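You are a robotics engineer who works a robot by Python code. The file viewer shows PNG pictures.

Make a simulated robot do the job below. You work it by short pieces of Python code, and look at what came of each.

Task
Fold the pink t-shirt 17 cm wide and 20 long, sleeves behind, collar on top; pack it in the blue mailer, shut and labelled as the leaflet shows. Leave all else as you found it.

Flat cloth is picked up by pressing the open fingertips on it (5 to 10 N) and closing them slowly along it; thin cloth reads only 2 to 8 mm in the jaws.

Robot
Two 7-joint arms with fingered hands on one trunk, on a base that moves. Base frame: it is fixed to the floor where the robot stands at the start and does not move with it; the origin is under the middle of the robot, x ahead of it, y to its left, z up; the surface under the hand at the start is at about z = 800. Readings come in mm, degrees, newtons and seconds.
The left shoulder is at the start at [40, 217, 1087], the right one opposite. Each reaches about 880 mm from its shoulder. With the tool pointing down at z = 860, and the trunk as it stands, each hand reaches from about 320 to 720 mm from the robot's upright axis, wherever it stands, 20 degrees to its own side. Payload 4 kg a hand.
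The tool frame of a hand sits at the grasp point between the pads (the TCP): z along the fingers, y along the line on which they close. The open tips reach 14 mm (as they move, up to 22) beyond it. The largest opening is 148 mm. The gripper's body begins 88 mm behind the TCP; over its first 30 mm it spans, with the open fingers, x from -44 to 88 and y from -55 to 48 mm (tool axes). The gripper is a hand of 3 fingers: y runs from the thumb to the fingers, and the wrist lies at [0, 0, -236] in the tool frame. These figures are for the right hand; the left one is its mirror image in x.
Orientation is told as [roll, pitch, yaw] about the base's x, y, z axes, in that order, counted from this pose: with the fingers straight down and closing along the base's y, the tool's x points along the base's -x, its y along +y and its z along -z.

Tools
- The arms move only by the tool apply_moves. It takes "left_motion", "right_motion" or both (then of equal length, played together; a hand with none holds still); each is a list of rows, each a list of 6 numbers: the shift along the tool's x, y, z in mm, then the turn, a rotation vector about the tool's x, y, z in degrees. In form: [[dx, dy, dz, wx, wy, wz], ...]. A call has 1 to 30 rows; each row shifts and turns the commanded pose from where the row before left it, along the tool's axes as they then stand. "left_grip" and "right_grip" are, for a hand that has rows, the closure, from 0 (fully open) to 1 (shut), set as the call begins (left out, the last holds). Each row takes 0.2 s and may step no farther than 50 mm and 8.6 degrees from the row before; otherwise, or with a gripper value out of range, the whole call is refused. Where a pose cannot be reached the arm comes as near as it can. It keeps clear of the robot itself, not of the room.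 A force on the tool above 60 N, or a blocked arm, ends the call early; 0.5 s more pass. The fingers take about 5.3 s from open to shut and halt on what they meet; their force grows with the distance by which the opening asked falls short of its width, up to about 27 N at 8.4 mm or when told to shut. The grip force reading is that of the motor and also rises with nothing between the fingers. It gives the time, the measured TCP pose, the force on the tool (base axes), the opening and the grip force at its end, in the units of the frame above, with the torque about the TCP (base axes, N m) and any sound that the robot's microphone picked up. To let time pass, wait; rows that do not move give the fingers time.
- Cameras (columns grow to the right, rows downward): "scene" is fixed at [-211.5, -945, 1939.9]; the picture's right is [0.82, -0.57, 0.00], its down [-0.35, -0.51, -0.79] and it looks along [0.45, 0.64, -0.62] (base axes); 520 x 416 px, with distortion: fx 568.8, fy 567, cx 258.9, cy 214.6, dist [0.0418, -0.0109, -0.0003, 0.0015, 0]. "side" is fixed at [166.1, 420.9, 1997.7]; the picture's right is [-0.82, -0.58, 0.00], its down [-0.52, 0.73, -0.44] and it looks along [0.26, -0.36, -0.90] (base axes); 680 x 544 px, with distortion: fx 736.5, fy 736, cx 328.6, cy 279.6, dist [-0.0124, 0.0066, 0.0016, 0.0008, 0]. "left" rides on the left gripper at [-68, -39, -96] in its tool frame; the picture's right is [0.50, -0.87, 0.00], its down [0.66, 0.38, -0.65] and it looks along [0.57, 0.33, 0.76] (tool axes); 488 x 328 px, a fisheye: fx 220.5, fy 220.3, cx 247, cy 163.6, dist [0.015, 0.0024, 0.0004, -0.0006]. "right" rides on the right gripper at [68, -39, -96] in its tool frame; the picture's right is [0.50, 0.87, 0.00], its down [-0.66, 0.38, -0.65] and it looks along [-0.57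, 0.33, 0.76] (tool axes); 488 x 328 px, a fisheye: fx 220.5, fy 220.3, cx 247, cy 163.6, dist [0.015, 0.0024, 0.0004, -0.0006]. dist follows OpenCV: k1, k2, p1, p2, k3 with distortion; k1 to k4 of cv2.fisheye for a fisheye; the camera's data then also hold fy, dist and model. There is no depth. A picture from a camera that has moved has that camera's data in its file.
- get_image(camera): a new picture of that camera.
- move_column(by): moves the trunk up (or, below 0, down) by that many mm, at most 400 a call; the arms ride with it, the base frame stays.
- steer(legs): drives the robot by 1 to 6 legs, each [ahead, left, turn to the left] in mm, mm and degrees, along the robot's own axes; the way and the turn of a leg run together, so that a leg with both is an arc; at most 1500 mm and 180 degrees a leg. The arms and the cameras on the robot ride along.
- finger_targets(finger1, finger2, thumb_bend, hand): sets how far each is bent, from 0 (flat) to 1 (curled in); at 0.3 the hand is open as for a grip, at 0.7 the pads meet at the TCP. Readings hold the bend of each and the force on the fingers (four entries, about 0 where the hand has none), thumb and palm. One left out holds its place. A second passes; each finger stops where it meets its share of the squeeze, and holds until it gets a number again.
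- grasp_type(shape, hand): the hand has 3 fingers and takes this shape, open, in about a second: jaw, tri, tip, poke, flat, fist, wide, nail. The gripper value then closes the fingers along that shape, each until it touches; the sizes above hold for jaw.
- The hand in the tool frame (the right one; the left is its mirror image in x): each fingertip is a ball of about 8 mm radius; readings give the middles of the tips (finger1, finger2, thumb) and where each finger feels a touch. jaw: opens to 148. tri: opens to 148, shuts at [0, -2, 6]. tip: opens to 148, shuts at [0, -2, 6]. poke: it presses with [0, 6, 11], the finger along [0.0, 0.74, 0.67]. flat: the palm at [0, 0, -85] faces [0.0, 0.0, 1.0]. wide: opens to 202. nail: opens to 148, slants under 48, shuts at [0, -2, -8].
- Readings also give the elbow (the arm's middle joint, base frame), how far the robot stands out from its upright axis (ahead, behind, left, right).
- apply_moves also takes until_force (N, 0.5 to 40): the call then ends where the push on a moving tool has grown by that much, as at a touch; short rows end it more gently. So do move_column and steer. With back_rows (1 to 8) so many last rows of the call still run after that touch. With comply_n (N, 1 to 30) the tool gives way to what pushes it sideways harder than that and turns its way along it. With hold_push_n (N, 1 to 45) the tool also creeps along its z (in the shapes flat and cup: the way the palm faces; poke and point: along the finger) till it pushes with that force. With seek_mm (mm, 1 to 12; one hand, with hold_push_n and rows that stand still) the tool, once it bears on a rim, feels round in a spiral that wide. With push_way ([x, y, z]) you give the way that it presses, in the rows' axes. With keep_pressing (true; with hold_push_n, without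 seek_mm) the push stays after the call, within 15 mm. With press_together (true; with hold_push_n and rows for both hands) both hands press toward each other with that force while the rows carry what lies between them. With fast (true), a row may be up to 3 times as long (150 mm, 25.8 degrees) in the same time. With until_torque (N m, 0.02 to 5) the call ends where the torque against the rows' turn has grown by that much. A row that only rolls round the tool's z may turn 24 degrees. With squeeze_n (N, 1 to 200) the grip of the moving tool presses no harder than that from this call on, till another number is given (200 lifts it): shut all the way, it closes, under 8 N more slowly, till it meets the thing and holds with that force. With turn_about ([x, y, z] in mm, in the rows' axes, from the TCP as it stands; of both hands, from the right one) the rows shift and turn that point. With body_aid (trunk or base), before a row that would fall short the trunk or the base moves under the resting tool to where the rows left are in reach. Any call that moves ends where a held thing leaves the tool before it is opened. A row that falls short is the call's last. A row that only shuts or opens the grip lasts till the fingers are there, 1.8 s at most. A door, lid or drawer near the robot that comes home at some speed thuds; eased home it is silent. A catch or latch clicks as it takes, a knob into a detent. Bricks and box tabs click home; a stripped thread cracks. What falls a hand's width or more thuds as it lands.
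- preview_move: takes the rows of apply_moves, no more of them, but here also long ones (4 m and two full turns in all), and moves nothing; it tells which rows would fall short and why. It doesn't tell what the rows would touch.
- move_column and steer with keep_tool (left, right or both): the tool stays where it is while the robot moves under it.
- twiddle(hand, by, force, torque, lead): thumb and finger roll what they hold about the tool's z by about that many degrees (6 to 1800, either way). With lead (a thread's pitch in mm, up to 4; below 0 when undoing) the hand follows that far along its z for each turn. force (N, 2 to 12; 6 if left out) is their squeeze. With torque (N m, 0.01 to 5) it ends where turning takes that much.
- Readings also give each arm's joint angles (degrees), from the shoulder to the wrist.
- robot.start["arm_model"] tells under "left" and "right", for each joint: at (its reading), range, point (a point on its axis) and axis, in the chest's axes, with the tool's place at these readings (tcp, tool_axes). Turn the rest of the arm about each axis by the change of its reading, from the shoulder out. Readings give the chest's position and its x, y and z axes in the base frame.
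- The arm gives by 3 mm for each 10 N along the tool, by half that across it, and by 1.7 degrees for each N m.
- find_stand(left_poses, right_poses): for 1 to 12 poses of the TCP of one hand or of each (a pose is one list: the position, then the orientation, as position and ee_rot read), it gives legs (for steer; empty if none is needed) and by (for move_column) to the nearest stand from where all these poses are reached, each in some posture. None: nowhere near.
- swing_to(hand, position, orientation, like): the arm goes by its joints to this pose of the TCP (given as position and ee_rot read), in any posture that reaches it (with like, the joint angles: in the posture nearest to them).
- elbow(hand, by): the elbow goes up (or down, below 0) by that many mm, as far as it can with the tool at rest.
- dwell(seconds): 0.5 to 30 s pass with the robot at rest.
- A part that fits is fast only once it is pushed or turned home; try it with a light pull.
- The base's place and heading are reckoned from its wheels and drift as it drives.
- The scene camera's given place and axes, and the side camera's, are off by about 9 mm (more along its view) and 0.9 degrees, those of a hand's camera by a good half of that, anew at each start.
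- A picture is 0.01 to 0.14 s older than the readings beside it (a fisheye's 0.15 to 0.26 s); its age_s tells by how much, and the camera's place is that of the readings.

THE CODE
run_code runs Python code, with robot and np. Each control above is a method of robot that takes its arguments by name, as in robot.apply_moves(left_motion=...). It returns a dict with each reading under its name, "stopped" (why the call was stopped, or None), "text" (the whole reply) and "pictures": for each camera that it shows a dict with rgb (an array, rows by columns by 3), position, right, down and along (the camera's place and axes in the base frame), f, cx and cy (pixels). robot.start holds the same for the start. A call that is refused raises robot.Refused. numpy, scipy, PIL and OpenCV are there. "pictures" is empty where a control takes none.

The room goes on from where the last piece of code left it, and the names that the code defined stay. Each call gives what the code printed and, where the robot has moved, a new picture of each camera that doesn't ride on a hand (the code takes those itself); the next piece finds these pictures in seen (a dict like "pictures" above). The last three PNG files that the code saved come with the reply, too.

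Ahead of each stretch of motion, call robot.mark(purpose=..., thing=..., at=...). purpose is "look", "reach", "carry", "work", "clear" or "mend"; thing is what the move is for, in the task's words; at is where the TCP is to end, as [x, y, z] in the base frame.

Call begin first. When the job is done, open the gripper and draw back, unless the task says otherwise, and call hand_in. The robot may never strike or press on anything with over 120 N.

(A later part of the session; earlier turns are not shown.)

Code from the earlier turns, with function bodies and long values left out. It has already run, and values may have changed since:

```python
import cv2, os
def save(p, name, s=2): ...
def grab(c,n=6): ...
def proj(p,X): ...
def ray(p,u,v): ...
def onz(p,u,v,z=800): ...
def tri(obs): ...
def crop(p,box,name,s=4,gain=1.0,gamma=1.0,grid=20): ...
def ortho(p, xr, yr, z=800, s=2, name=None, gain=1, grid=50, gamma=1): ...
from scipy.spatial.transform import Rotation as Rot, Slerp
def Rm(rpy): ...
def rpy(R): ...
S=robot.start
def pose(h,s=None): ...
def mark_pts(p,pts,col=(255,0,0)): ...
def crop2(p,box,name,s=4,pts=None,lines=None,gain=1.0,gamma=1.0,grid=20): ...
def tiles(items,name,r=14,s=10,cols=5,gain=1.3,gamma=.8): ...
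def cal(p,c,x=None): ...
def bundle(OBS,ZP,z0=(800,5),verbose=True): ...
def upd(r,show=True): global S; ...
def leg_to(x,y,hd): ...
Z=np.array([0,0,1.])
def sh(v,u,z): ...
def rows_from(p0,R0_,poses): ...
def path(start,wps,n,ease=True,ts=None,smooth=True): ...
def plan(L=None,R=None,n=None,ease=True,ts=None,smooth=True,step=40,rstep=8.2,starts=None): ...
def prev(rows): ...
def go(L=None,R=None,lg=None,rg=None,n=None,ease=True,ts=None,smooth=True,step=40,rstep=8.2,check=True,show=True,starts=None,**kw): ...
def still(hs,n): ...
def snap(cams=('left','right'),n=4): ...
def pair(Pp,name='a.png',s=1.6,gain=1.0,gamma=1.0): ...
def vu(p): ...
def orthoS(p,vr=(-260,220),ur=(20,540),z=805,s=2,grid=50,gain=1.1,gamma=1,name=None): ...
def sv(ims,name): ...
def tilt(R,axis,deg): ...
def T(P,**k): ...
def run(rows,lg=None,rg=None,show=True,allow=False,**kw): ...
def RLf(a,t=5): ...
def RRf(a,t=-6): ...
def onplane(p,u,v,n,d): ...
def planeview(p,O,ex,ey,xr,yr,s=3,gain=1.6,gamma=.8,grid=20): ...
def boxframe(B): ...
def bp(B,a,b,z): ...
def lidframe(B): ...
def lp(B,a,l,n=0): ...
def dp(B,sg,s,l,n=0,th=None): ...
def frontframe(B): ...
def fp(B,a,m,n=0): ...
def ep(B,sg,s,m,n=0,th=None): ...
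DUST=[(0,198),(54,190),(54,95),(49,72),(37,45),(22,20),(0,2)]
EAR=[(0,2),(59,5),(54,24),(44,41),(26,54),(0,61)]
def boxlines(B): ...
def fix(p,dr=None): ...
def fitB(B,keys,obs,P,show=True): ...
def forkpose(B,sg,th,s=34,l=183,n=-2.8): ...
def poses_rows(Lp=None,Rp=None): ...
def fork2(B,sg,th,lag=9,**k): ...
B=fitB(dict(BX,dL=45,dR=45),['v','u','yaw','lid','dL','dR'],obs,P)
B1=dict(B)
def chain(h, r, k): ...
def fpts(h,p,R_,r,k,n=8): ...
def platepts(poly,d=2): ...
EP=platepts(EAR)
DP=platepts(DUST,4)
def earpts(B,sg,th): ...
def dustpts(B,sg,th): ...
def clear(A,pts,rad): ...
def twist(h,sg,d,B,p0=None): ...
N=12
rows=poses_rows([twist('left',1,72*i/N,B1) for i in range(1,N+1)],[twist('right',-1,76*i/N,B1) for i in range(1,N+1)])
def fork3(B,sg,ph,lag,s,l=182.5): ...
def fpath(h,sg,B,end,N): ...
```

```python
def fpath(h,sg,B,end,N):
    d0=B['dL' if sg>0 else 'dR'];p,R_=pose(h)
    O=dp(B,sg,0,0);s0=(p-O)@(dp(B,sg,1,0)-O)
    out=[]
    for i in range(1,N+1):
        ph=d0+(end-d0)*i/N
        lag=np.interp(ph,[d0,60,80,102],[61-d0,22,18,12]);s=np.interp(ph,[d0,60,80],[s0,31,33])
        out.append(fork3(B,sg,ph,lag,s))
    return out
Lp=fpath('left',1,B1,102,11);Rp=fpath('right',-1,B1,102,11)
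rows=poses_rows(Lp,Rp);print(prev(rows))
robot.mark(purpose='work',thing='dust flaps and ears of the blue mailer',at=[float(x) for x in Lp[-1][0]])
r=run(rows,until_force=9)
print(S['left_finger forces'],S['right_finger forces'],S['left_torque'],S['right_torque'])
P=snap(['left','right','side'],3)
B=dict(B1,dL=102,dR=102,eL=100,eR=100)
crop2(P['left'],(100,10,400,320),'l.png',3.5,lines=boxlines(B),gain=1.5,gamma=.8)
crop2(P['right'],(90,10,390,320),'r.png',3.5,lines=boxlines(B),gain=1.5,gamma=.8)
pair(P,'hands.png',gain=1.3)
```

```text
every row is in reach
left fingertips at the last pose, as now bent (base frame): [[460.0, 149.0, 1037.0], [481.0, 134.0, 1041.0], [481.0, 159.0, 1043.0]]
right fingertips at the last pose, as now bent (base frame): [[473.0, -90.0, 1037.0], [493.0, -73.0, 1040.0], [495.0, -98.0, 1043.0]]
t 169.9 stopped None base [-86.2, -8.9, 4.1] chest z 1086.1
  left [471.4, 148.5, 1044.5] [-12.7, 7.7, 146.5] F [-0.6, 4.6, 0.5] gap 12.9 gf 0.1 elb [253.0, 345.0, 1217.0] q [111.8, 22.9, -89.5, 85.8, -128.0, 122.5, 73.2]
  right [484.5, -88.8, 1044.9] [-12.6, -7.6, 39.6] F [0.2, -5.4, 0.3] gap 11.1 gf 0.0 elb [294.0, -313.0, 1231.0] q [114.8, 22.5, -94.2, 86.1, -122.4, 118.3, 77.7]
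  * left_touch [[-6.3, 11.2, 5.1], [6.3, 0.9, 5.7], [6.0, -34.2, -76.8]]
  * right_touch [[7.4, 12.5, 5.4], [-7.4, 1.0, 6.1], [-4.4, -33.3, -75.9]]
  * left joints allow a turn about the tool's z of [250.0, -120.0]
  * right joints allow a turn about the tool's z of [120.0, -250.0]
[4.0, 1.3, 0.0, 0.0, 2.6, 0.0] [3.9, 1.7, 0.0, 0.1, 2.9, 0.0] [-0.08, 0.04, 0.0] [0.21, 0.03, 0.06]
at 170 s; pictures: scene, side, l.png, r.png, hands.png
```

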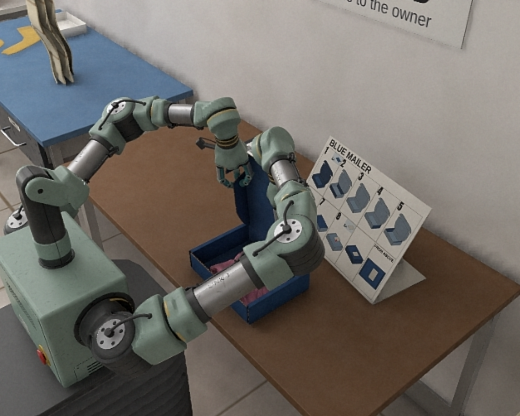

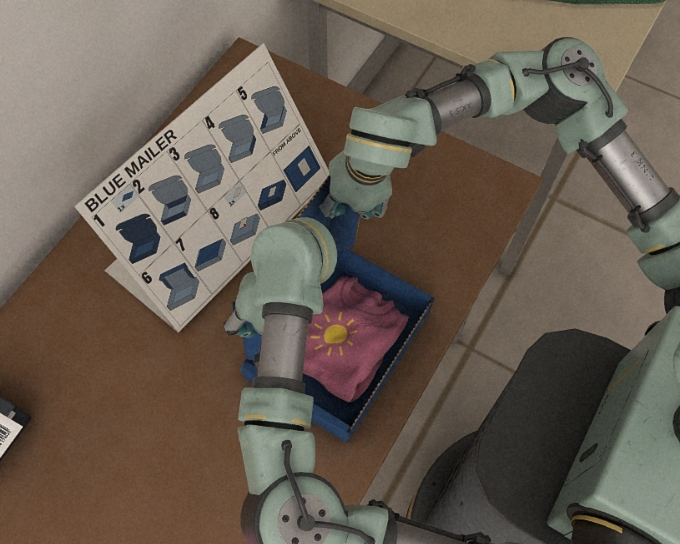

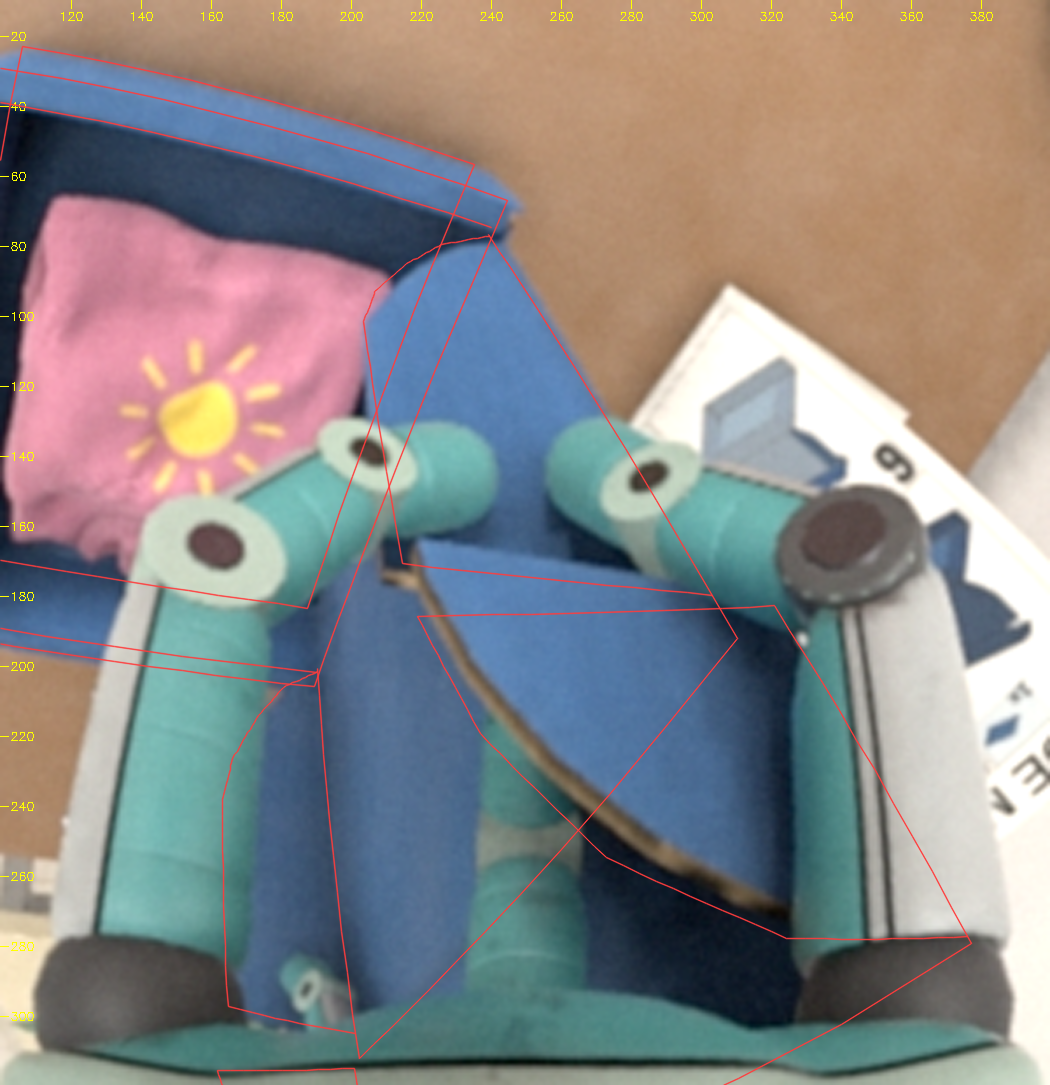

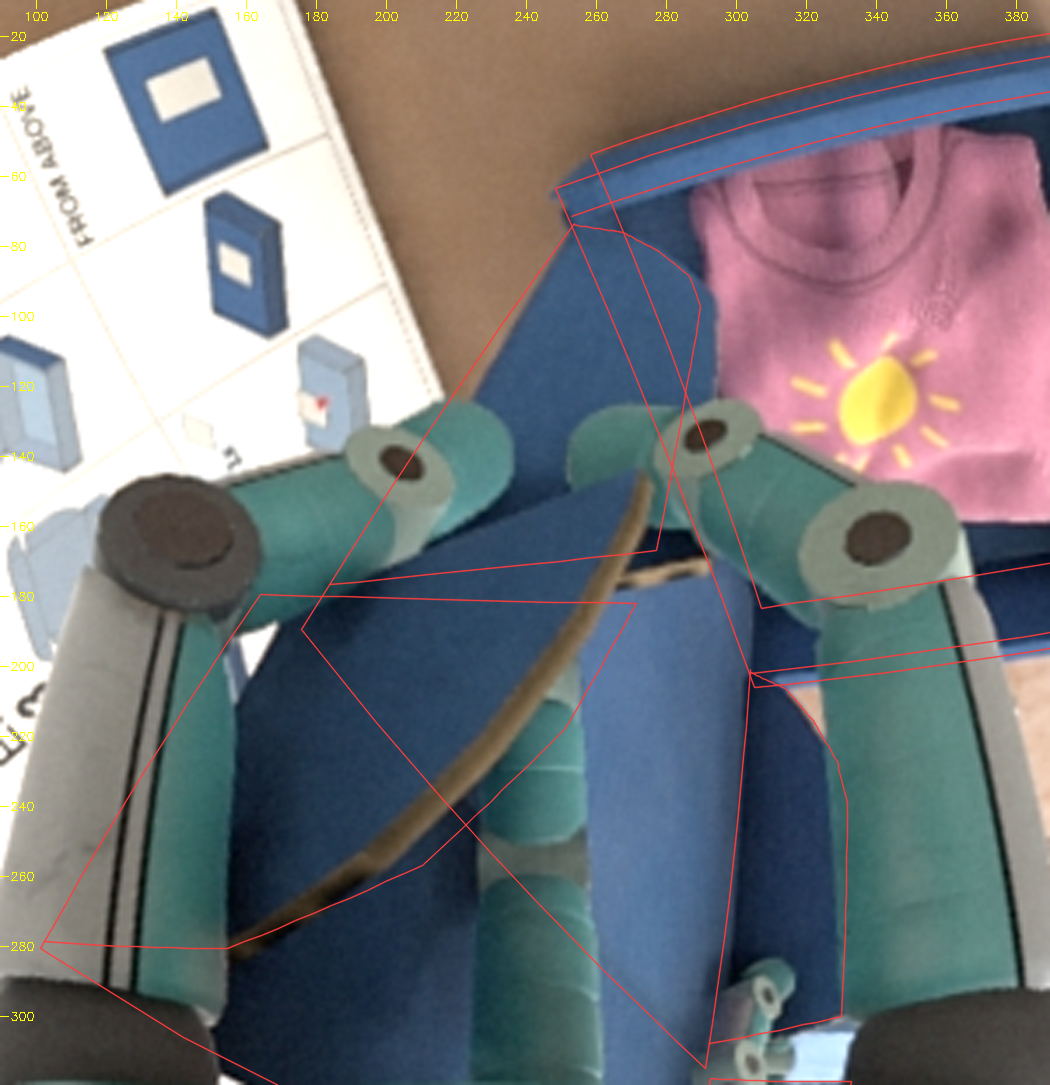

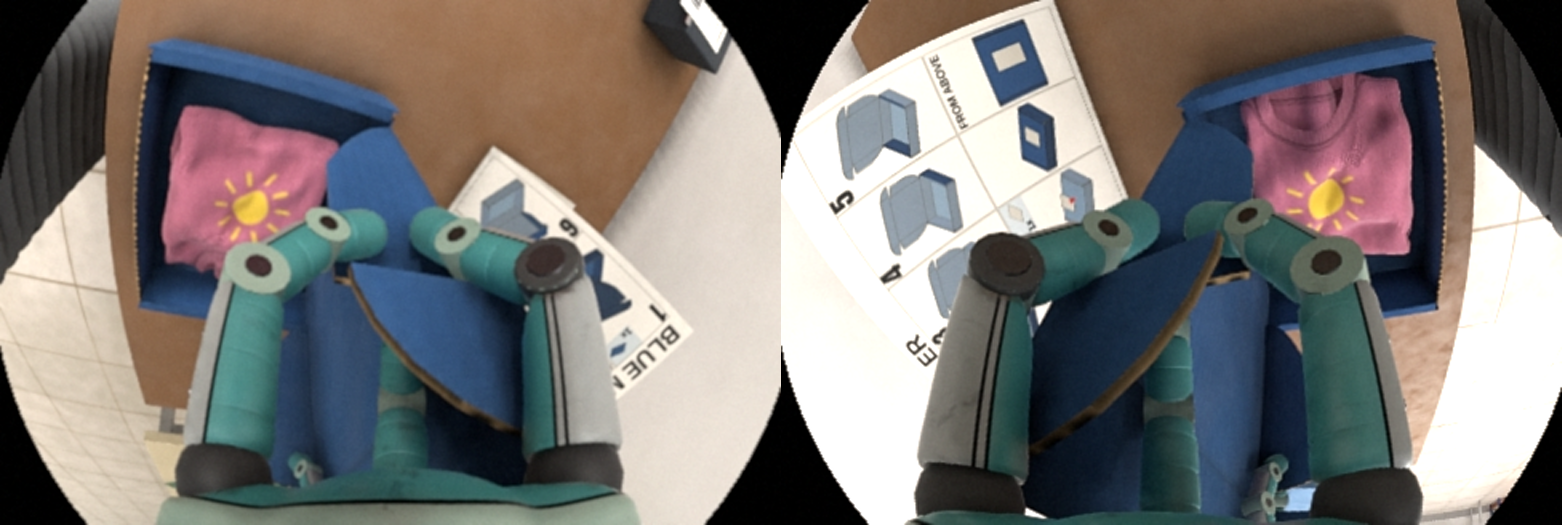

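```python
obs=[('left',lambda b:dp(b,1,52.5,189.5),(209,174.5)),('left',lambda b:ep(b,1,56.5,4.5),(219,164.5)),
('left',lambda b:bp(b,138,-1.5,b['H']),(248,69.5)),('left',lambda b:bp(b,138,b['D'],b['H']),(94,28)),('left',lambda b:bp(b,-138,b['D'],b['H']),(87,192.5)),
('right',lambda b:ep(b,-1,56.5,4.5),(274,144)),('right',lambda b:dp(b,-1,52.5,189.5),(293,171)),('right',lambda b:bp(b,-138,-1.5,b['H']),(247,66)),('right',lambda b:bp(b,-138,b['D'],b['H']),(408,22.5)),('right',lambda b:bp(b,138,b['D'],b['H']),(412.5,193))]
B=fitB(dict(B1,dL=100,dR=100,eL=90,eR=80),['v','u','yaw','lid','dL','dR','eL','eR'],obs,P)
B2=dict(B)
crop2(P['left'],(70,10,400,320),'l.png',3.5,lines=boxlines(B),gain=1.5,gamma=.8)
crop2(P['right'],(90,10,420,320),'r.png',3.5,lines=boxlines(B),gain=1.5,gamma=.8)
for h,sg in(('left',1),('right',-1)):
    p,R_=pose(h)
    for t in S[h+'_fingertips']:
        X=p+R_@np.array(t)
        O=dp(B,sg,0,0);es=dp(B,sg,1,0)-O;el=dp(B,sg,0,1)-O;nn=dp(B,sg,0,0,1)-O
        print(h,np.round([(X-O)@es,(X-O)@el,(X-O)@nn],1))
    X=p+R_@np.array(S[h+'_touch'][2]);O=ep(B,sg,0,0)
    print(' thumb touch in ear frame',np.round([(X-O)@(ep(B,sg,*q)-O) for q in np.eye(3)],1))
```

```text
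{'v': np.float64(6.6), 'u': np.float64(-301.8), 'yaw': np.float64(-2.0), 'lid': np.float64(86.7), 'dL': np.float64(107.9), 'dR': np.float64(107.4), 'eL': np.float64(90.2), 'eR': np.float64(83.0)} res [[0.5, 0.0], [-1.5, -0.7], [-0.9, -1.4], [-1.1, -2.1], [-2.2, -2.4], [1.4, -0.8], [-4.9, -0.2], [0.9, -2.9], [-1.4, 2.3], [-3.2, -0.7]]
left [ 43.1 176.5 -10.7]
left [ 27.2 178.5   5. ]
left [ 19.5 181.5 -14.4]
 thumb touch in ear frame [21.3 57.9 -2.8]
right [ 38.9 175.8  -8.4]
right [ 24.7 177.6   9.1]
right [ 14.2 180.  -12.1]
 thumb touch in ear frame [18.1 56.8 -0.6]
at 170 s; pictures: l.png, r.png
```

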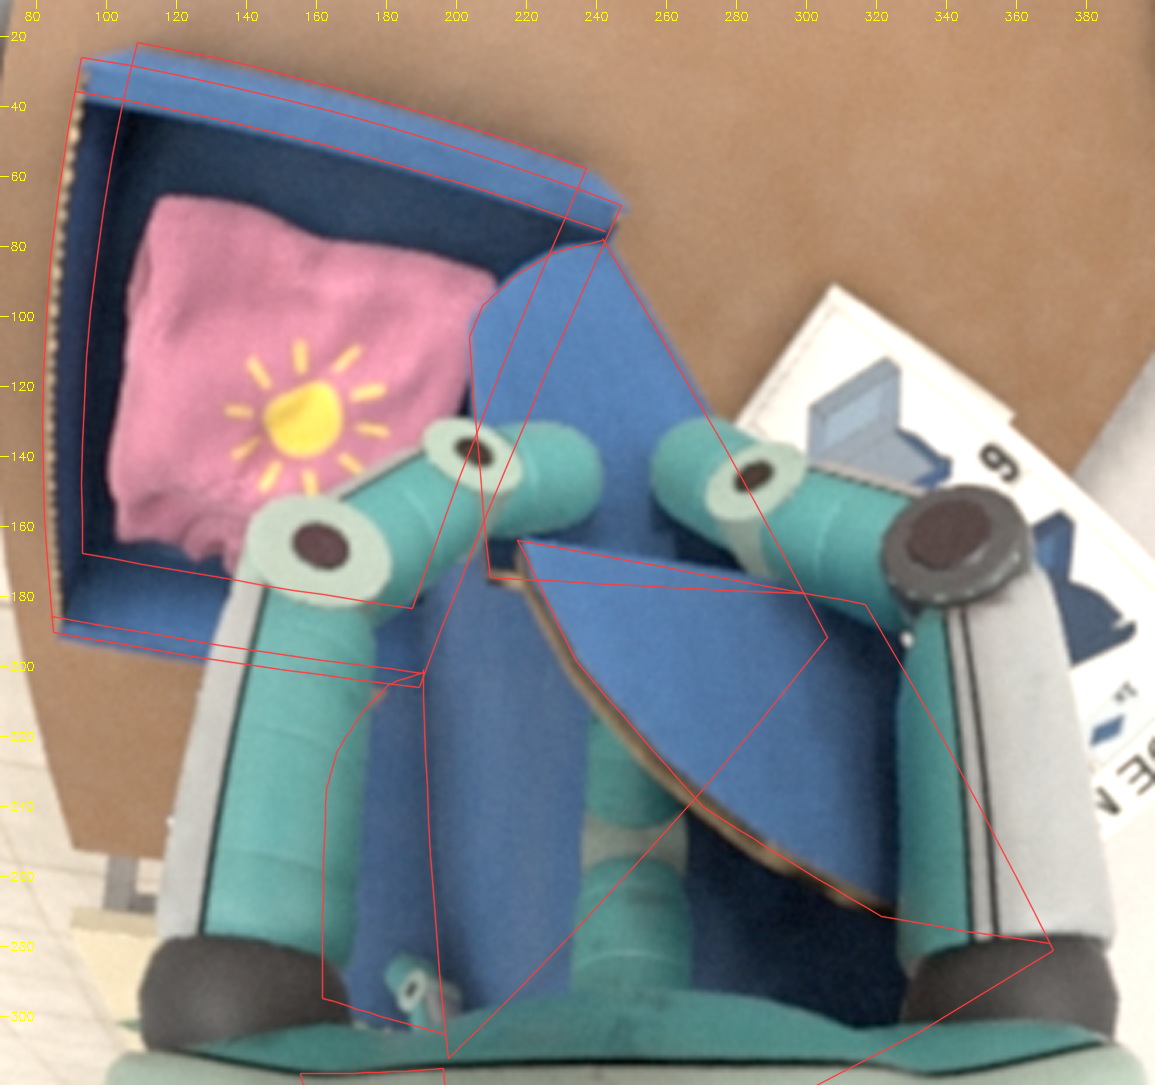

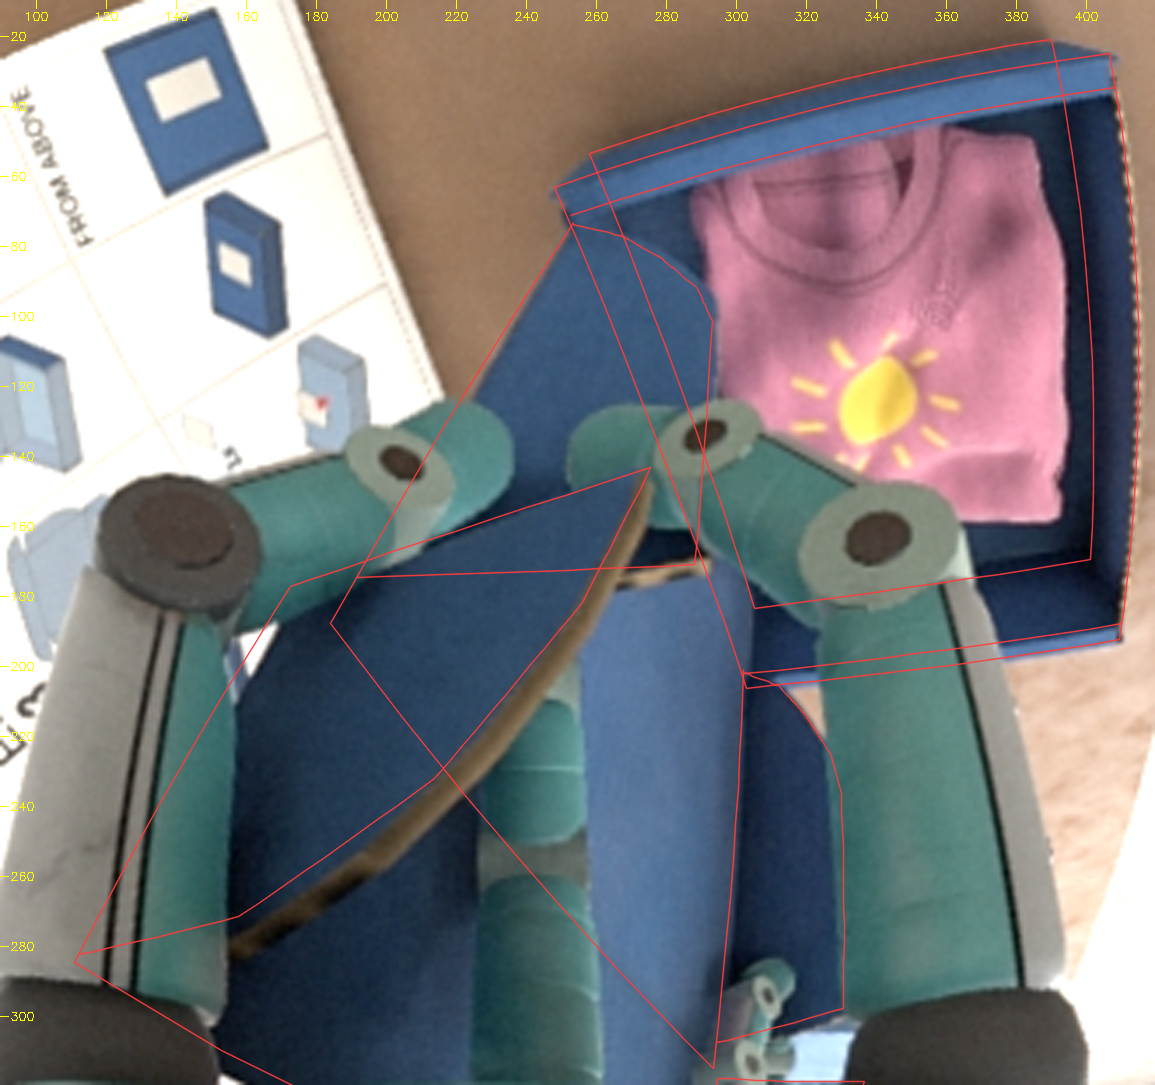

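```python
for h,sg in(('left',1),('right',-1)):
    p,R_=pose(h)
    FF=np.array([fp(B2,sg*a,m) for a in np.arange(132.5,40,-5) for m in range(-40,61,4)])
    for r_ in(14,25,32,37):
        print(h,r_,'FF',[round(float(clear(FF,*fpts(h,p,R_,r_,k))),1) for k in range(3)],'dust90',[round(float(clear(dustpts(B2,sg,88),*fpts(h,p,R_,r_,k))),1) for k in range(3)],'ear70',[round(float(clear(earpts(B2,sg,70),*fpts(h,p,R_,r_,k))),1) for k in range(3)])
def outw(h,sg,d,up=0):
    p,R_=pose(h);return p+sg*d*boxframe(B2)[1]+up*Z,R_
robot.mark(purpose='clear',thing='dust flaps of the blue mailer',at=[float(x) for x in outw('left',1,8)[0]])
rows=poses_rows([outw('left',1,d) for d in(1,2,4,6,8,8)],[outw('right',-1,d) for d in(1,2,4,6,8,8)])
r=run(rows,lg=0.72,rg=0.72,allow=True)
print(S['left_finger forces'],S['right_finger forces'],S['left_fingertips'])
P=snap(['left','right','side'],3)
B=dict(B2,dL=90,dR=90,eL=75,eR=70)
crop2(P['left'],(70,10,400,320),'l.png',3.5,lines=boxlines(B),gain=1.5,gamma=.8)
crop2(P['right'],(90,10,420,320),'r.png',3.5,lines=boxlines(B),gain=1.5,gamma=.8)
```

```text
left 14 FF [35.4, 8.9, 10.3] dust90 [-5.0, 8.3, -1.7] ear70 [26.1, 34.3, -8.7]
left 25 FF [46.2, 6.1, 9.3] dust90 [-4.8, 18.1, 7.4] ear70 [29.0, 40.5, -4.7]
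left 32 FF [53.0, 4.3, 9.3] dust90 [1.1, 24.3, 13.2] ear70 [31.4, 44.5, -3.1]
left 37 FF [57.9, 3.3, 10.8] dust90 [5.7, 28.8, 17.3] ear70 [33.5, 47.6, -2.0]
right 14 FF [31.0, 5.9, 5.7] dust90 [-5.5, 8.5, -1.7] ear70 [23.5, 33.2, -8.0]
right 25 FF [41.8, 3.4, 4.6] dust90 [-6.4, 18.4, 7.0] ear70 [26.0, 39.6, -4.3]
right 32 FF [48.6, 1.7, 5.5] dust90 [-3.4, 24.7, 12.6] ear70 [28.0, 44.0, -2.6]
right 37 FF [53.5, 0.7, 8.0] dust90 [1.3, 29.3, 16.7] ear70 [29.9, 47.3, -1.4]
t 172.6 stopped None base [-86.2, -8.9, 4.1] chest z 1086.1
  left [471.3, 155.6, 1045.8] [-12.7, 7.6, 146.3] F [0.8, 1.7, 1.1] gap 41.4 gf 0.0 elb [251.0, 350.0, 1217.0] q [112.1, 23.7, -89.8, 85.9, -127.8, 122.5, 72.3]
  right [484.5, -96.0, 1045.1] [-12.7, -7.3, 39.8] F [-0.5, -1.6, 0.6] gap 30.3 gf 0.2 elb [292.0, -318.0, 1232.0] q [115.0, 23.4, -94.5, 86.4, -122.3, 118.4, 76.8]
  * left_touch [None, None, [-0.2, -22.3, 6.1]]
  * right_touch [[18.3, 15.5, 2.0], None, [-2.4, -34.9, -69.5]]
  * left joints allow a turn about the tool's z of [250.0, -120.0]
  * right joints allow a turn about the tool's z of [120.0, -250.0]
[0.1, 0.0, 0.0, 0.0, 2.2, 0.1] [1.3, 0.0, 0.1, 0.1, 0.6, 0.0] [[-23.9, 13.7, 6.2], [23.9, 14.6, 6.8], [-0.5, -28.5, 5.7]]
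at 173 s; pictures: scene, side, l.png, r.png
```

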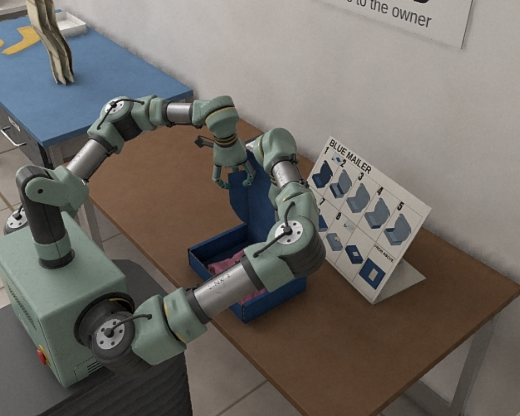

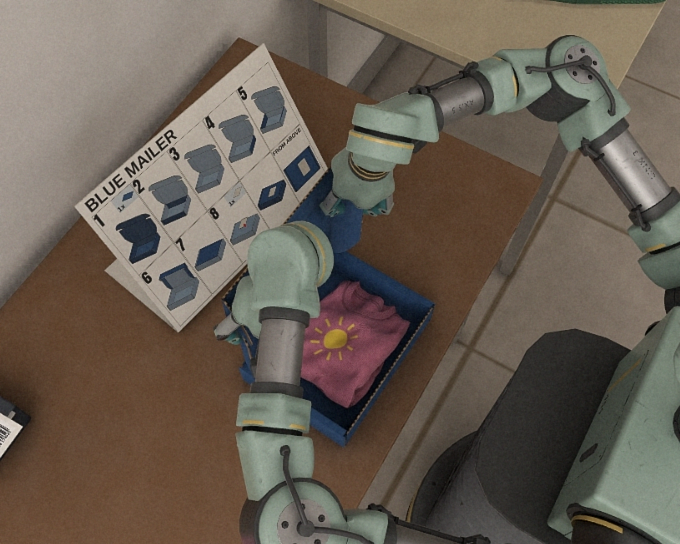

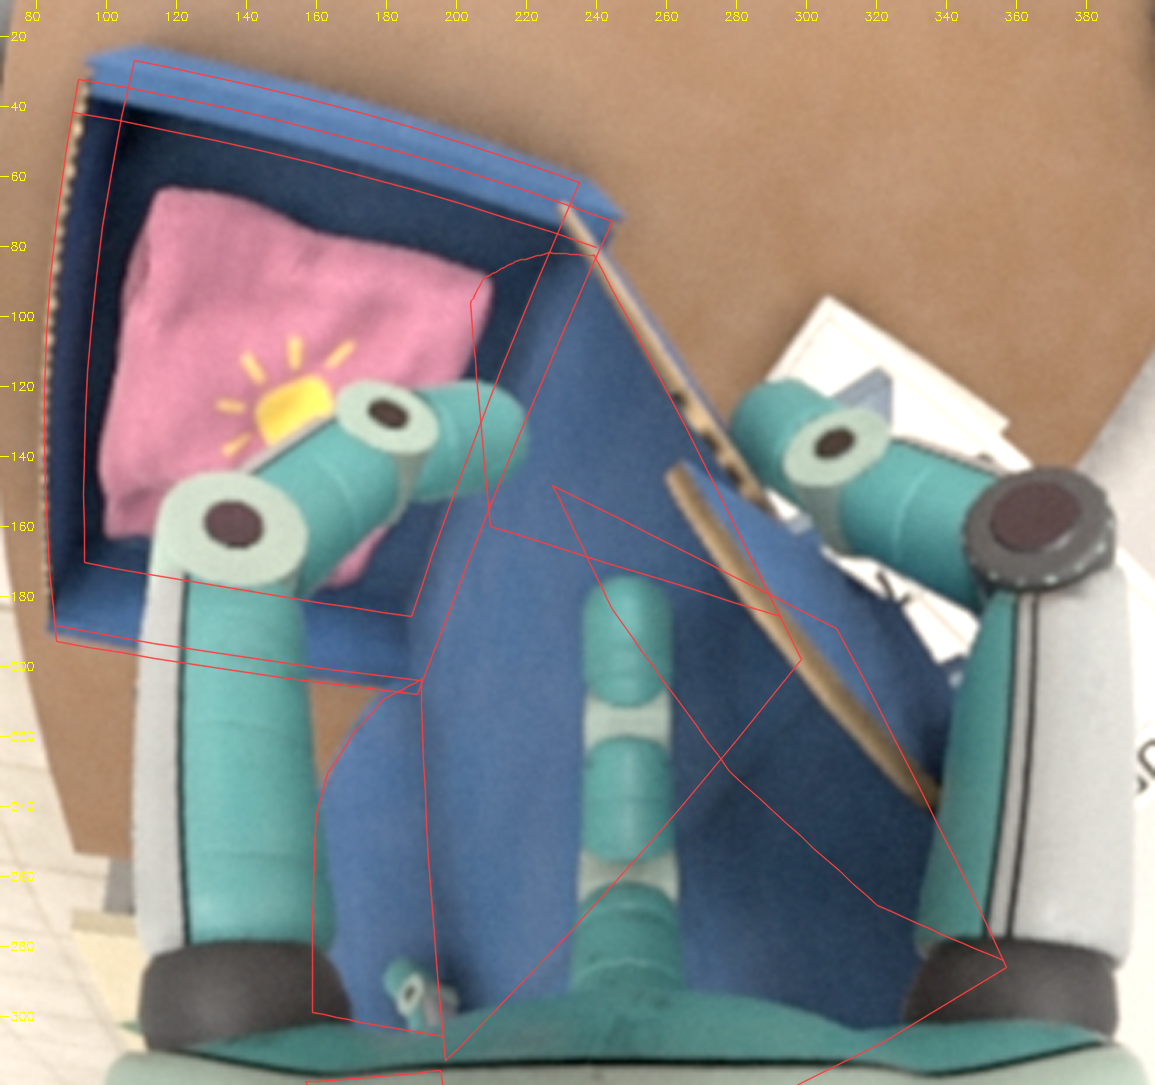

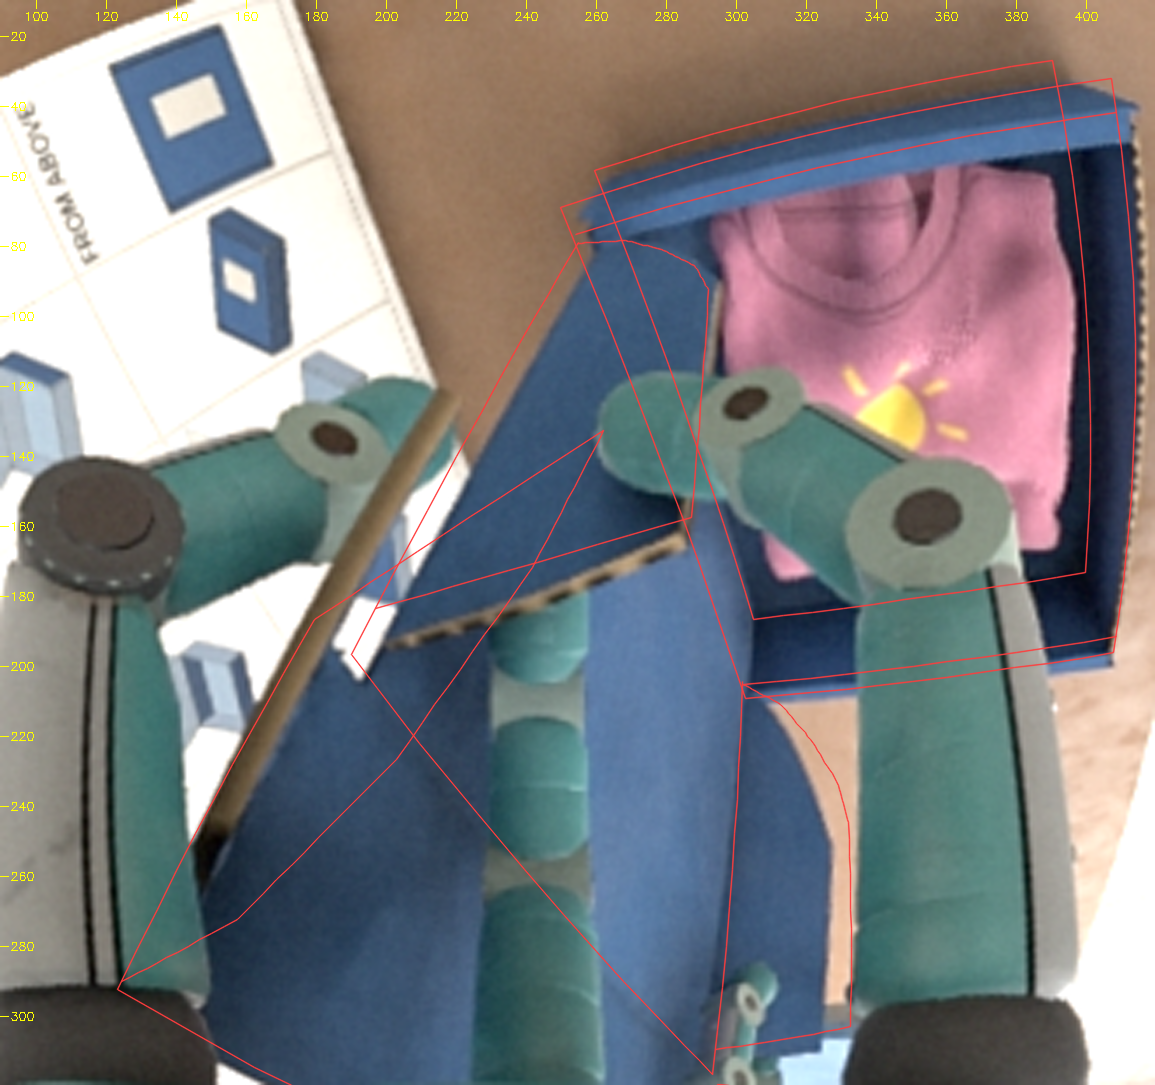

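```python
obs=[('left',lambda b:dp(b,1,52.5,95),(230,67.5)),('left',lambda b:ep(b,1,56.5,4.5),(262,144)),
('left',lambda b:bp(b,138,-1.5,b['H']),(247.5,71.5)),('left',lambda b:bp(b,138,b['D'],b['H']),(94,27.5)),('left',lambda b:bp(b,-138,b['D'],b['H']),(83,190)),
('right',lambda b:ep(b,-1,56.5,4.5),(218,121.5)),('right',lambda b:dp(b,-1,52.5,189.5),(285,164)),('right',lambda b:dp(b,-1,52.5,95),(295,90)),('right',lambda b:dp(b,-1,0,197.5),(200,194)),('right',lambda b:bp(b,-138,-1.5,b['H']),(254,72.5)),('right',lambda b:bp(b,-138,b['D'],b['H']),(414.5,40)),('right',lambda b:bp(b,138,b['D'],b['H']),(407,200))]
B=fitB(dict(B2,dL=50,dR=90,eL=60,eR=40),['v','u','yaw','lid','dL','dR','eL','eR'],obs,P)
B3=dict(B)
crop2(P['left'],(70,10,400,320),'l.png',3.5,lines=boxlines(B),gain=1.5,gamma=.8)
crop2(P['right'],(90,10,420,320),'r.png',3.5,lines=boxlines(B),gain=1.5,gamma=.8)
def infl(X,f,B,sg):
    O=f(B,sg,0,0);return np.round([(X-O)@(f(B,sg,*q)-O) for q in np.eye(3)],1)
for h,sg in(('left',1),('right',-1)):
    p,R_=pose(h)
    for t in S[h+'_fingertips']: print(h,infl(p+R_@np.array(t),dp,B,sg))
    for t in S[h+'_touch']:
        if t: print(' touch dust',infl(p+R_@np.array(t),dp,B,sg),'ear',infl(p+R_@np.array(t),ep,B,sg))
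crop2(P['side'],(180,160,460,460),'side.png',3.5,lines=None,gain=1.5,gamma=.8)
```

```text
{'v': np.float64(3.6), 'u': np.float64(-295.9), 'yaw': np.float64(-3.6), 'lid': np.float64(89.4), 'dL': np.float64(60.6), 'dR': np.float64(83.1), 'eL': np.float64(74.7), 'eR': np.float64(49.9)} res [[0.4, 0.5], [-1.3, -1.2], [-0.7, -2.4], [0.6, -4.3], [-1.2, -2.2], [0.8, -1.3], [-2.6, -1.1], [-0.7, 3.8], [-1.9, -2.8], [2.1, -1.4], [-1.1, 0.6], [-0.3, 0.2]]
left [ 56.5 171.6  33.2]
left [  9.2 176.7  37.9]
left [ 31.1 183.9  -5.9]
 touch dust [3.110e+01 1.822e+02 1.000e-01] ear [ 27.7 -25.8   1.7]
right [ 48.6 173.6  -9. ]
right [ 19.9 177.8  10. ]
right [ 17.6 183.  -26.4]
 touch dust [ 52.8 175.2  -3. ] ear [ 39.6 -32.8  33.7]
 touch dust [ 25.3 257.7 -25.8] ear [29.2 49.7 -0.5]
at 173 s; pictures: l.png, r.png, side.png
```

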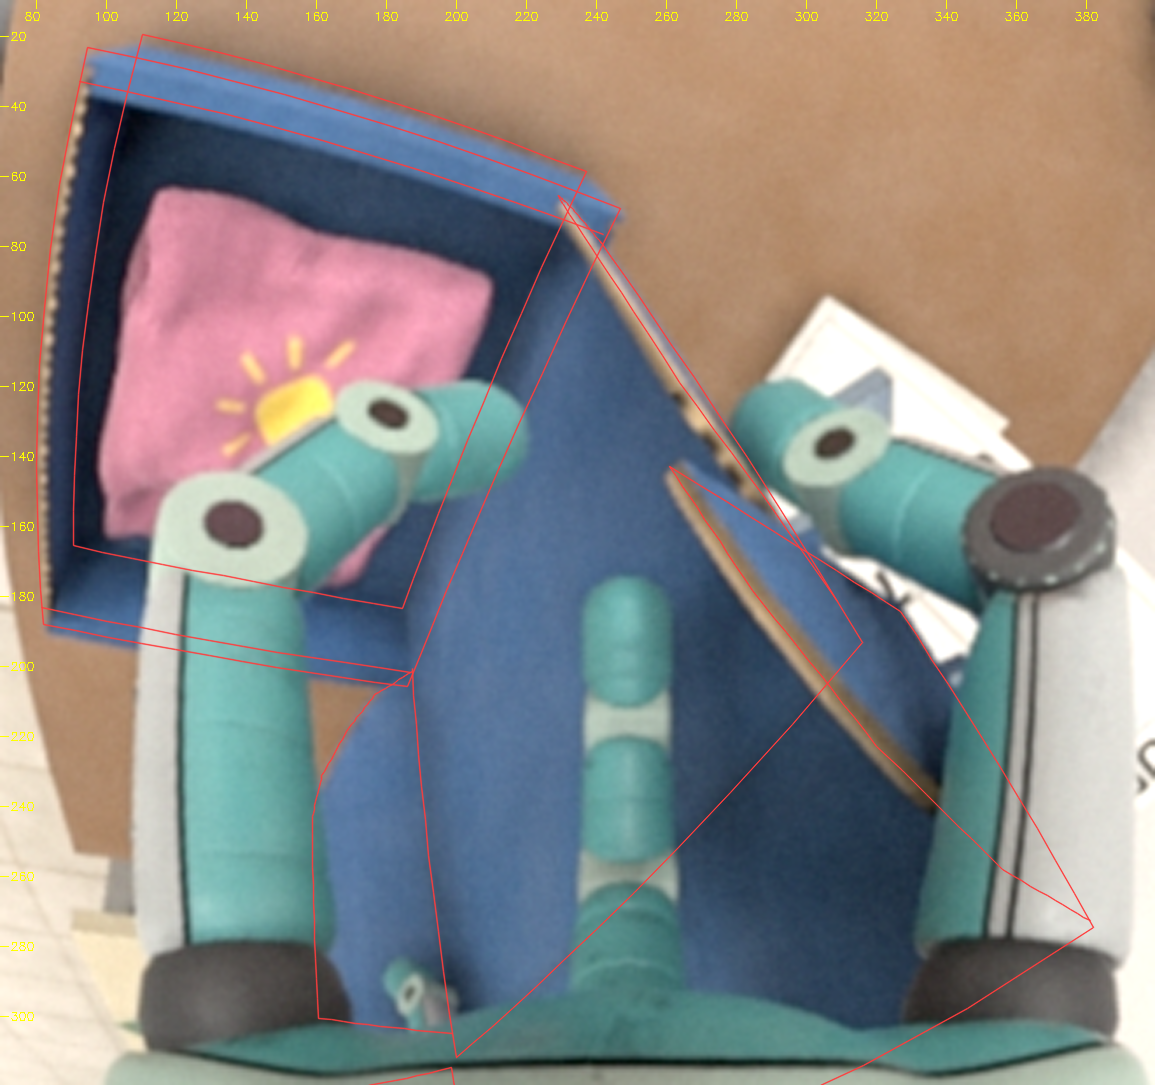

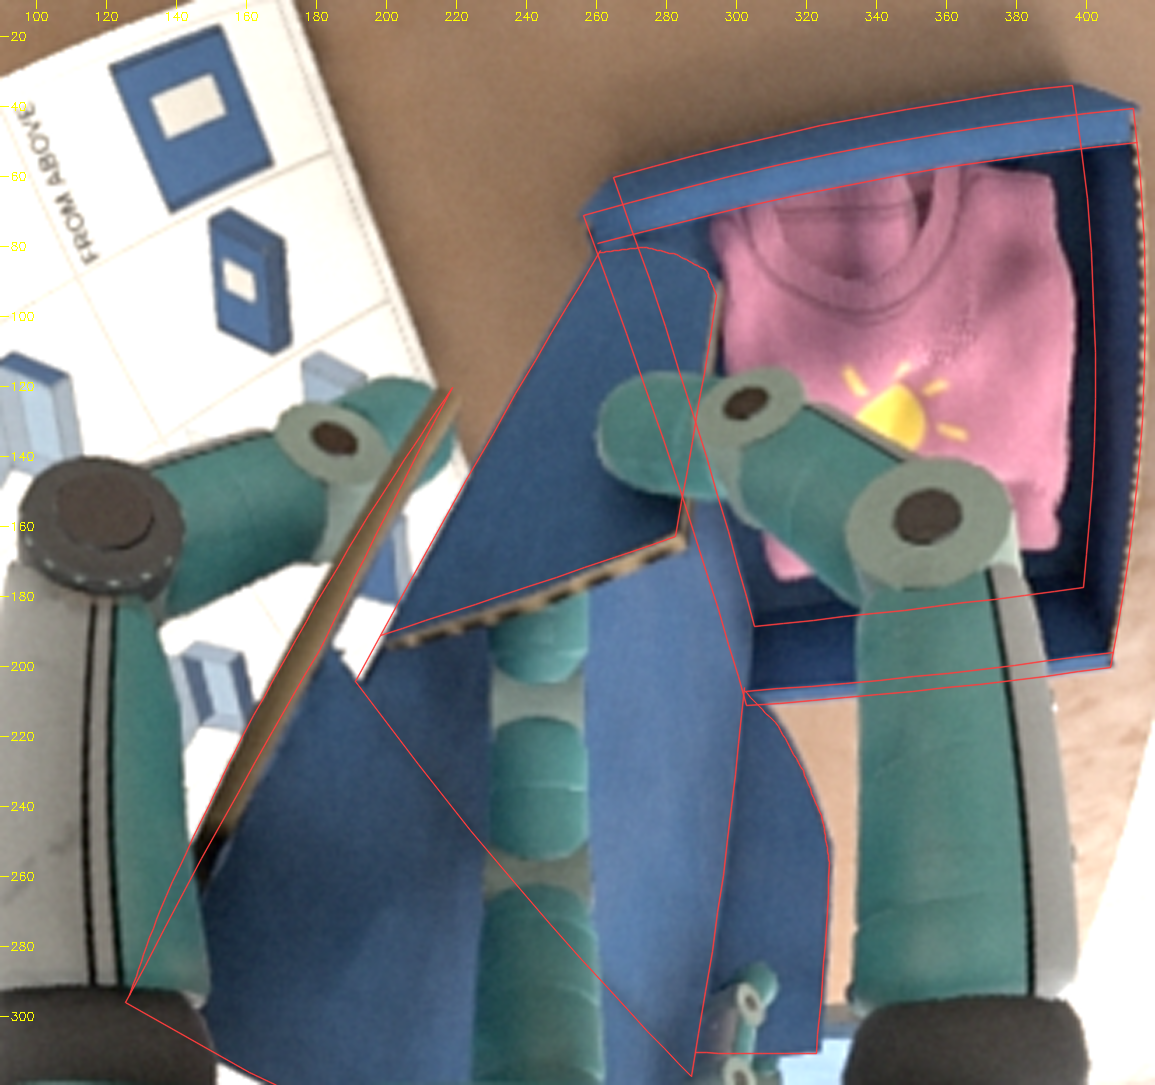

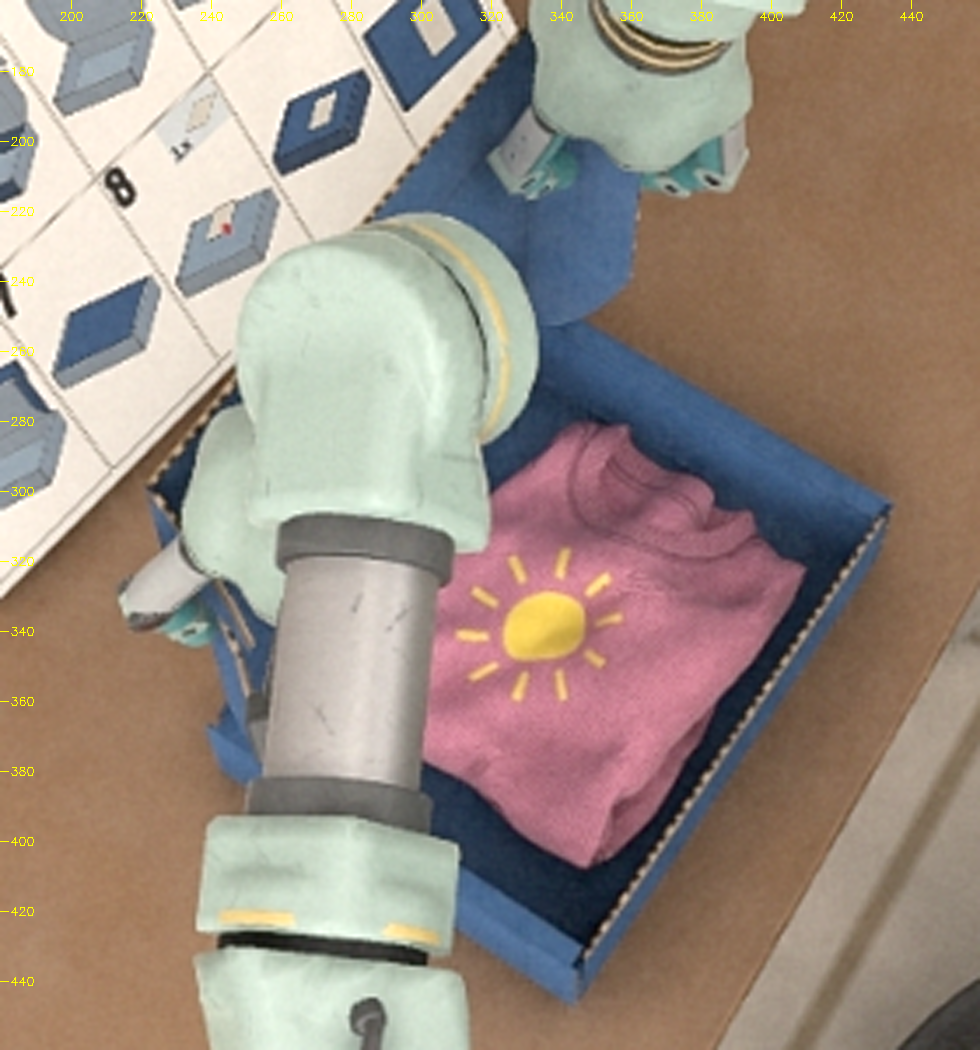

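```python
HS=(('left',1),('right',-1))
def fdir(h,k):
    m=-1 if h=='left' else 1
    return np.array([[m*.866,.5,0],[-m*.866,.5,0],[0,-1,0]][k])
def tipT(h,k,r): return fdir(h,k)*r+[0,0,6]
def cornerR(B,sg,t,al,pitch=0):
    O,ea,eb=boxframe(B);out=sg*ea;t=np.radians(t);a=np.radians(al+240)
    z=-np.sin(t)*out-np.cos(t)*Z;d=-np.cos(t)*out+np.sin(t)*Z
    th=np.cos(a)*(-eb)+np.sin(a)*d;y=-th;R_=np.stack([np.cross(y,z),y,z],1)
    ax=np.cross(Z,eb)   # + pitch: top of the hand toward the robot
    return tilt(R_,ax,pitch)
def handpts(h,p,R_,rs):
    rs=np.broadcast_to(rs,3);o={}
    for k in range(3): o['f%d'%k]=fpts(h,p,R_,rs[k],k)
    ring=[[38*np.cos(a),38*np.sin(a),z] for z in(-95,-110,-126) for a in np.arange(0,6.28,.35)]+[[20*np.cos(a),20*np.sin(a),-95] for a in np.arange(0,6.28,.7)]+[[0,0,-95]]
    o['palm']=(p+np.array(ring)@R_.T,np.full(len(ring),11.))
    o['wrist']=(p+np.array([[0,0,-150],[0,0,-180],[0,0,-236]])@R_.T,np.array([42,38,62.]))
    c=np.array([-.867 if h=='left' else .867,-.497,0])
    cam=[c*88+[0,0,-108]]+list(np.linspace(c*88+[0,0,-112],c*35+[0,0,-165],6))
    o['cam']=(p+np.array(cam)@R_.T,np.array([21.]+[8]*6))
    return o
def rect(f,ar,lr,d=6): return np.array([f(a,l) for a in np.linspace(*ar,int(abs(ar[1]-ar[0])/d)+2) for l in np.linspace(*lr,int(abs(lr[1]-lr[0])/d)+2)])
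def aff(f,ar,lr,d=4):
    O=f(0,0);A=f(1,0)-O;L=f(0,1)-O
    g=np.array(np.meshgrid(np.linspace(*ar,int(abs(ar[1]-ar[0])/d)+2),np.linspace(*lr,int(abs(lr[1]-lr[0])/d)+2))).reshape(2,-1).T
    return O+np.outer(g[:,0],A)+np.outer(g[:,1],L)
def boxparts(B,sg,ears=None):
    k='L' if sg>0 else 'R'
    o={'lid':aff(lambda a,l:lp(B,sg*a,l),(40,123),(0,208)),'front':aff(lambda a,m:fp(B,sg*a,m),(40,132.5),(0,60)),
       'dust':dustpts(B,sg,B['d'+k]),'ear':np.vstack([earpts(B,sg,e) for e in(ears or [B['e'+k]])]),
       'wall':np.vstack([aff(lambda b,z:bp(B,sg*136.7,b,z),(0,201),(0,61.2)),aff(lambda a,b:bp(B,sg*a,b,61.2),(127,136.7),(0,201)),aff(lambda a,z:bp(B,sg*a,200.7,z),(40,136.7),(0,61.2))])}
    return o
from scipy.spatial import cKDTree
def report(h,sg,p,R_,rs,B,ears=None,lim=10):
    H=handpts(h,p,R_,rs);out=[]
    for pn,A in boxparts(B,sg,ears).items():
        t=cKDTree(A)
        for hn,(pts,rad) in H.items():
            c=(t.query(pts)[0]-rad).min()-1.3
            if c<lim: out.append(f'{hn}-{pn} {c:.0f}')
    for hn,(pts,rad) in H.items():
        c=(pts[:,2]-rad).min()-800.3
        if c<25: out.append(f'{hn}-table {c:.0f}')
    return ', '.join(out)
def inlid(X,B,sg):
    O,ea,el,en=lidframe(B);return np.round([(X-O)@ea*sg,(X-O)@el,(X-O)@en],0)
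def lowpose(h,sg,B,t,al,pitch,r_,s,l,th=98,n=-7.5):
    R_=cornerR(B,sg,t,al,pitch);C=dp(B,sg,s,l,n,th);return C-R_@tipT(h,0,r_),R_
for t,al,r_,l0 in[(50,72,30,130),(55,72,30,135),(50,65,30,130)]:
    print('---',t,al,r_,l0)
    for ph in(90,75,60,45,30,22):
        Bq=dict(B3,lid=ph,dL=97,dR=97)
        p,R_=lowpose('left',1,Bq,t,al,0,r_,24,l0-10*(90-ph)/68)
        print(ph,[inlid(p+R_@tipT('left',k,r_),Bq,1).tolist() for k in range(3)],report('left',1,p,R_,r_,Bq,[25,35,45,55]))
```

```text
--- 50 72 30 130
90 [[127.0, 130.0, 25.0], [105.0, 157.0, -14.0], [137.0, 118.0, -25.0]] f1-lid 5, f1-front 10, f0-dust -1, f1-dust 7, f1-ear 10, palm-ear -9
75 [[127.0, 128.0, 25.0], [105.0, 144.0, -19.0], [137.0, 103.0, -20.0]] f0-dust -2, palm-ear 5
60 [[127.0, 126.0, 25.0], [105.0, 129.0, -22.0], [137.0, 90.0, -12.0]] f2-lid 10, f0-dust -2
45 [[127.0, 123.0, 25.0], [105.0, 115.0, -21.0], [137.0, 80.0, -1.0]] f2-lid 6, f0-dust -2, f2-dust 6
30 [[127.0, 121.0, 25.0], [105.0, 101.0, -18.0], [137.0, 72.0, 11.0]] f1-lid 9, f2-lid 9, f0-dust -2, f2-dust 7
22 [[127.0, 120.0, 25.0], [105.0, 94.0, -14.0], [137.0, 70.0, 18.0]] f1-lid 6, f0-dust -2, f2-dust 8, f2-wall 2
--- 55 72 30 135
90 [[127.0, 135.0, 25.0], [107.0, 163.0, -14.0], [136.0, 122.0, -25.0]] f1-lid 5, f1-front 9, f0-dust -2, f1-dust 7, f1-ear 10, palm-ear -3
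75 [[127.0, 133.0, 25.0], [107.0, 150.0, -20.0], [136.0, 107.0, -20.0]] f0-dust -2, palm-ear 9
60 [[127.0, 131.0, 25.0], [107.0, 136.0, -23.0], [136.0, 94.0, -11.0]] f2-lid 9, f0-dust -2, f2-dust 9
45 [[127.0, 128.0, 25.0], [107.0, 121.0, -23.0], [136.0, 84.0, -1.0]] f2-lid 5, f0-dust -2, f2-dust 5
30 [[127.0, 126.0, 25.0], [107.0, 107.0, -19.0], [136.0, 77.0, 11.0]] f2-lid 9, f0-dust -1, f2-dust 6
22 [[127.0, 125.0, 25.0], [107.0, 100.0, -16.0], [136.0, 74.0, 18.0]] f1-lid 7, f0-dust -2, f2-dust 7, f2-wall 3
--- 50 65 30 130
90 [[127.0, 130.0, 25.0], [108.0, 153.0, -18.0], [141.0, 113.0, -22.0]] f1-lid 9, f0-dust -1, palm-ear -9
75 [[127.0, 128.0, 25.0], [108.0, 139.0, -22.0], [141.0, 99.0, -16.0]] f0-dust -2, palm-ear 7
60 [[127.0, 126.0, 25.0], [108.0, 124.0, -23.0], [141.0, 87.0, -8.0]] f0-dust -2
45 [[127.0, 123.0, 25.0], [108.0, 109.0, -21.0], [141.0, 78.0, 3.0]] f2-lid 10, f0-dust -2, f2-dust 10
30 [[127.0, 121.0, 25.0], [108.0, 96.0, -16.0], [141.0, 72.0, 16.0]] f1-lid 8, f0-dust -2
22 [[127.0, 120.0, 25.0], [108.0, 89.0, -12.0], [141.0, 70.0, 23.0]] f1-lid 4, f0-dust -2, f2-wall -1
at 173 s; pictures: none, as the robot has not moved
```

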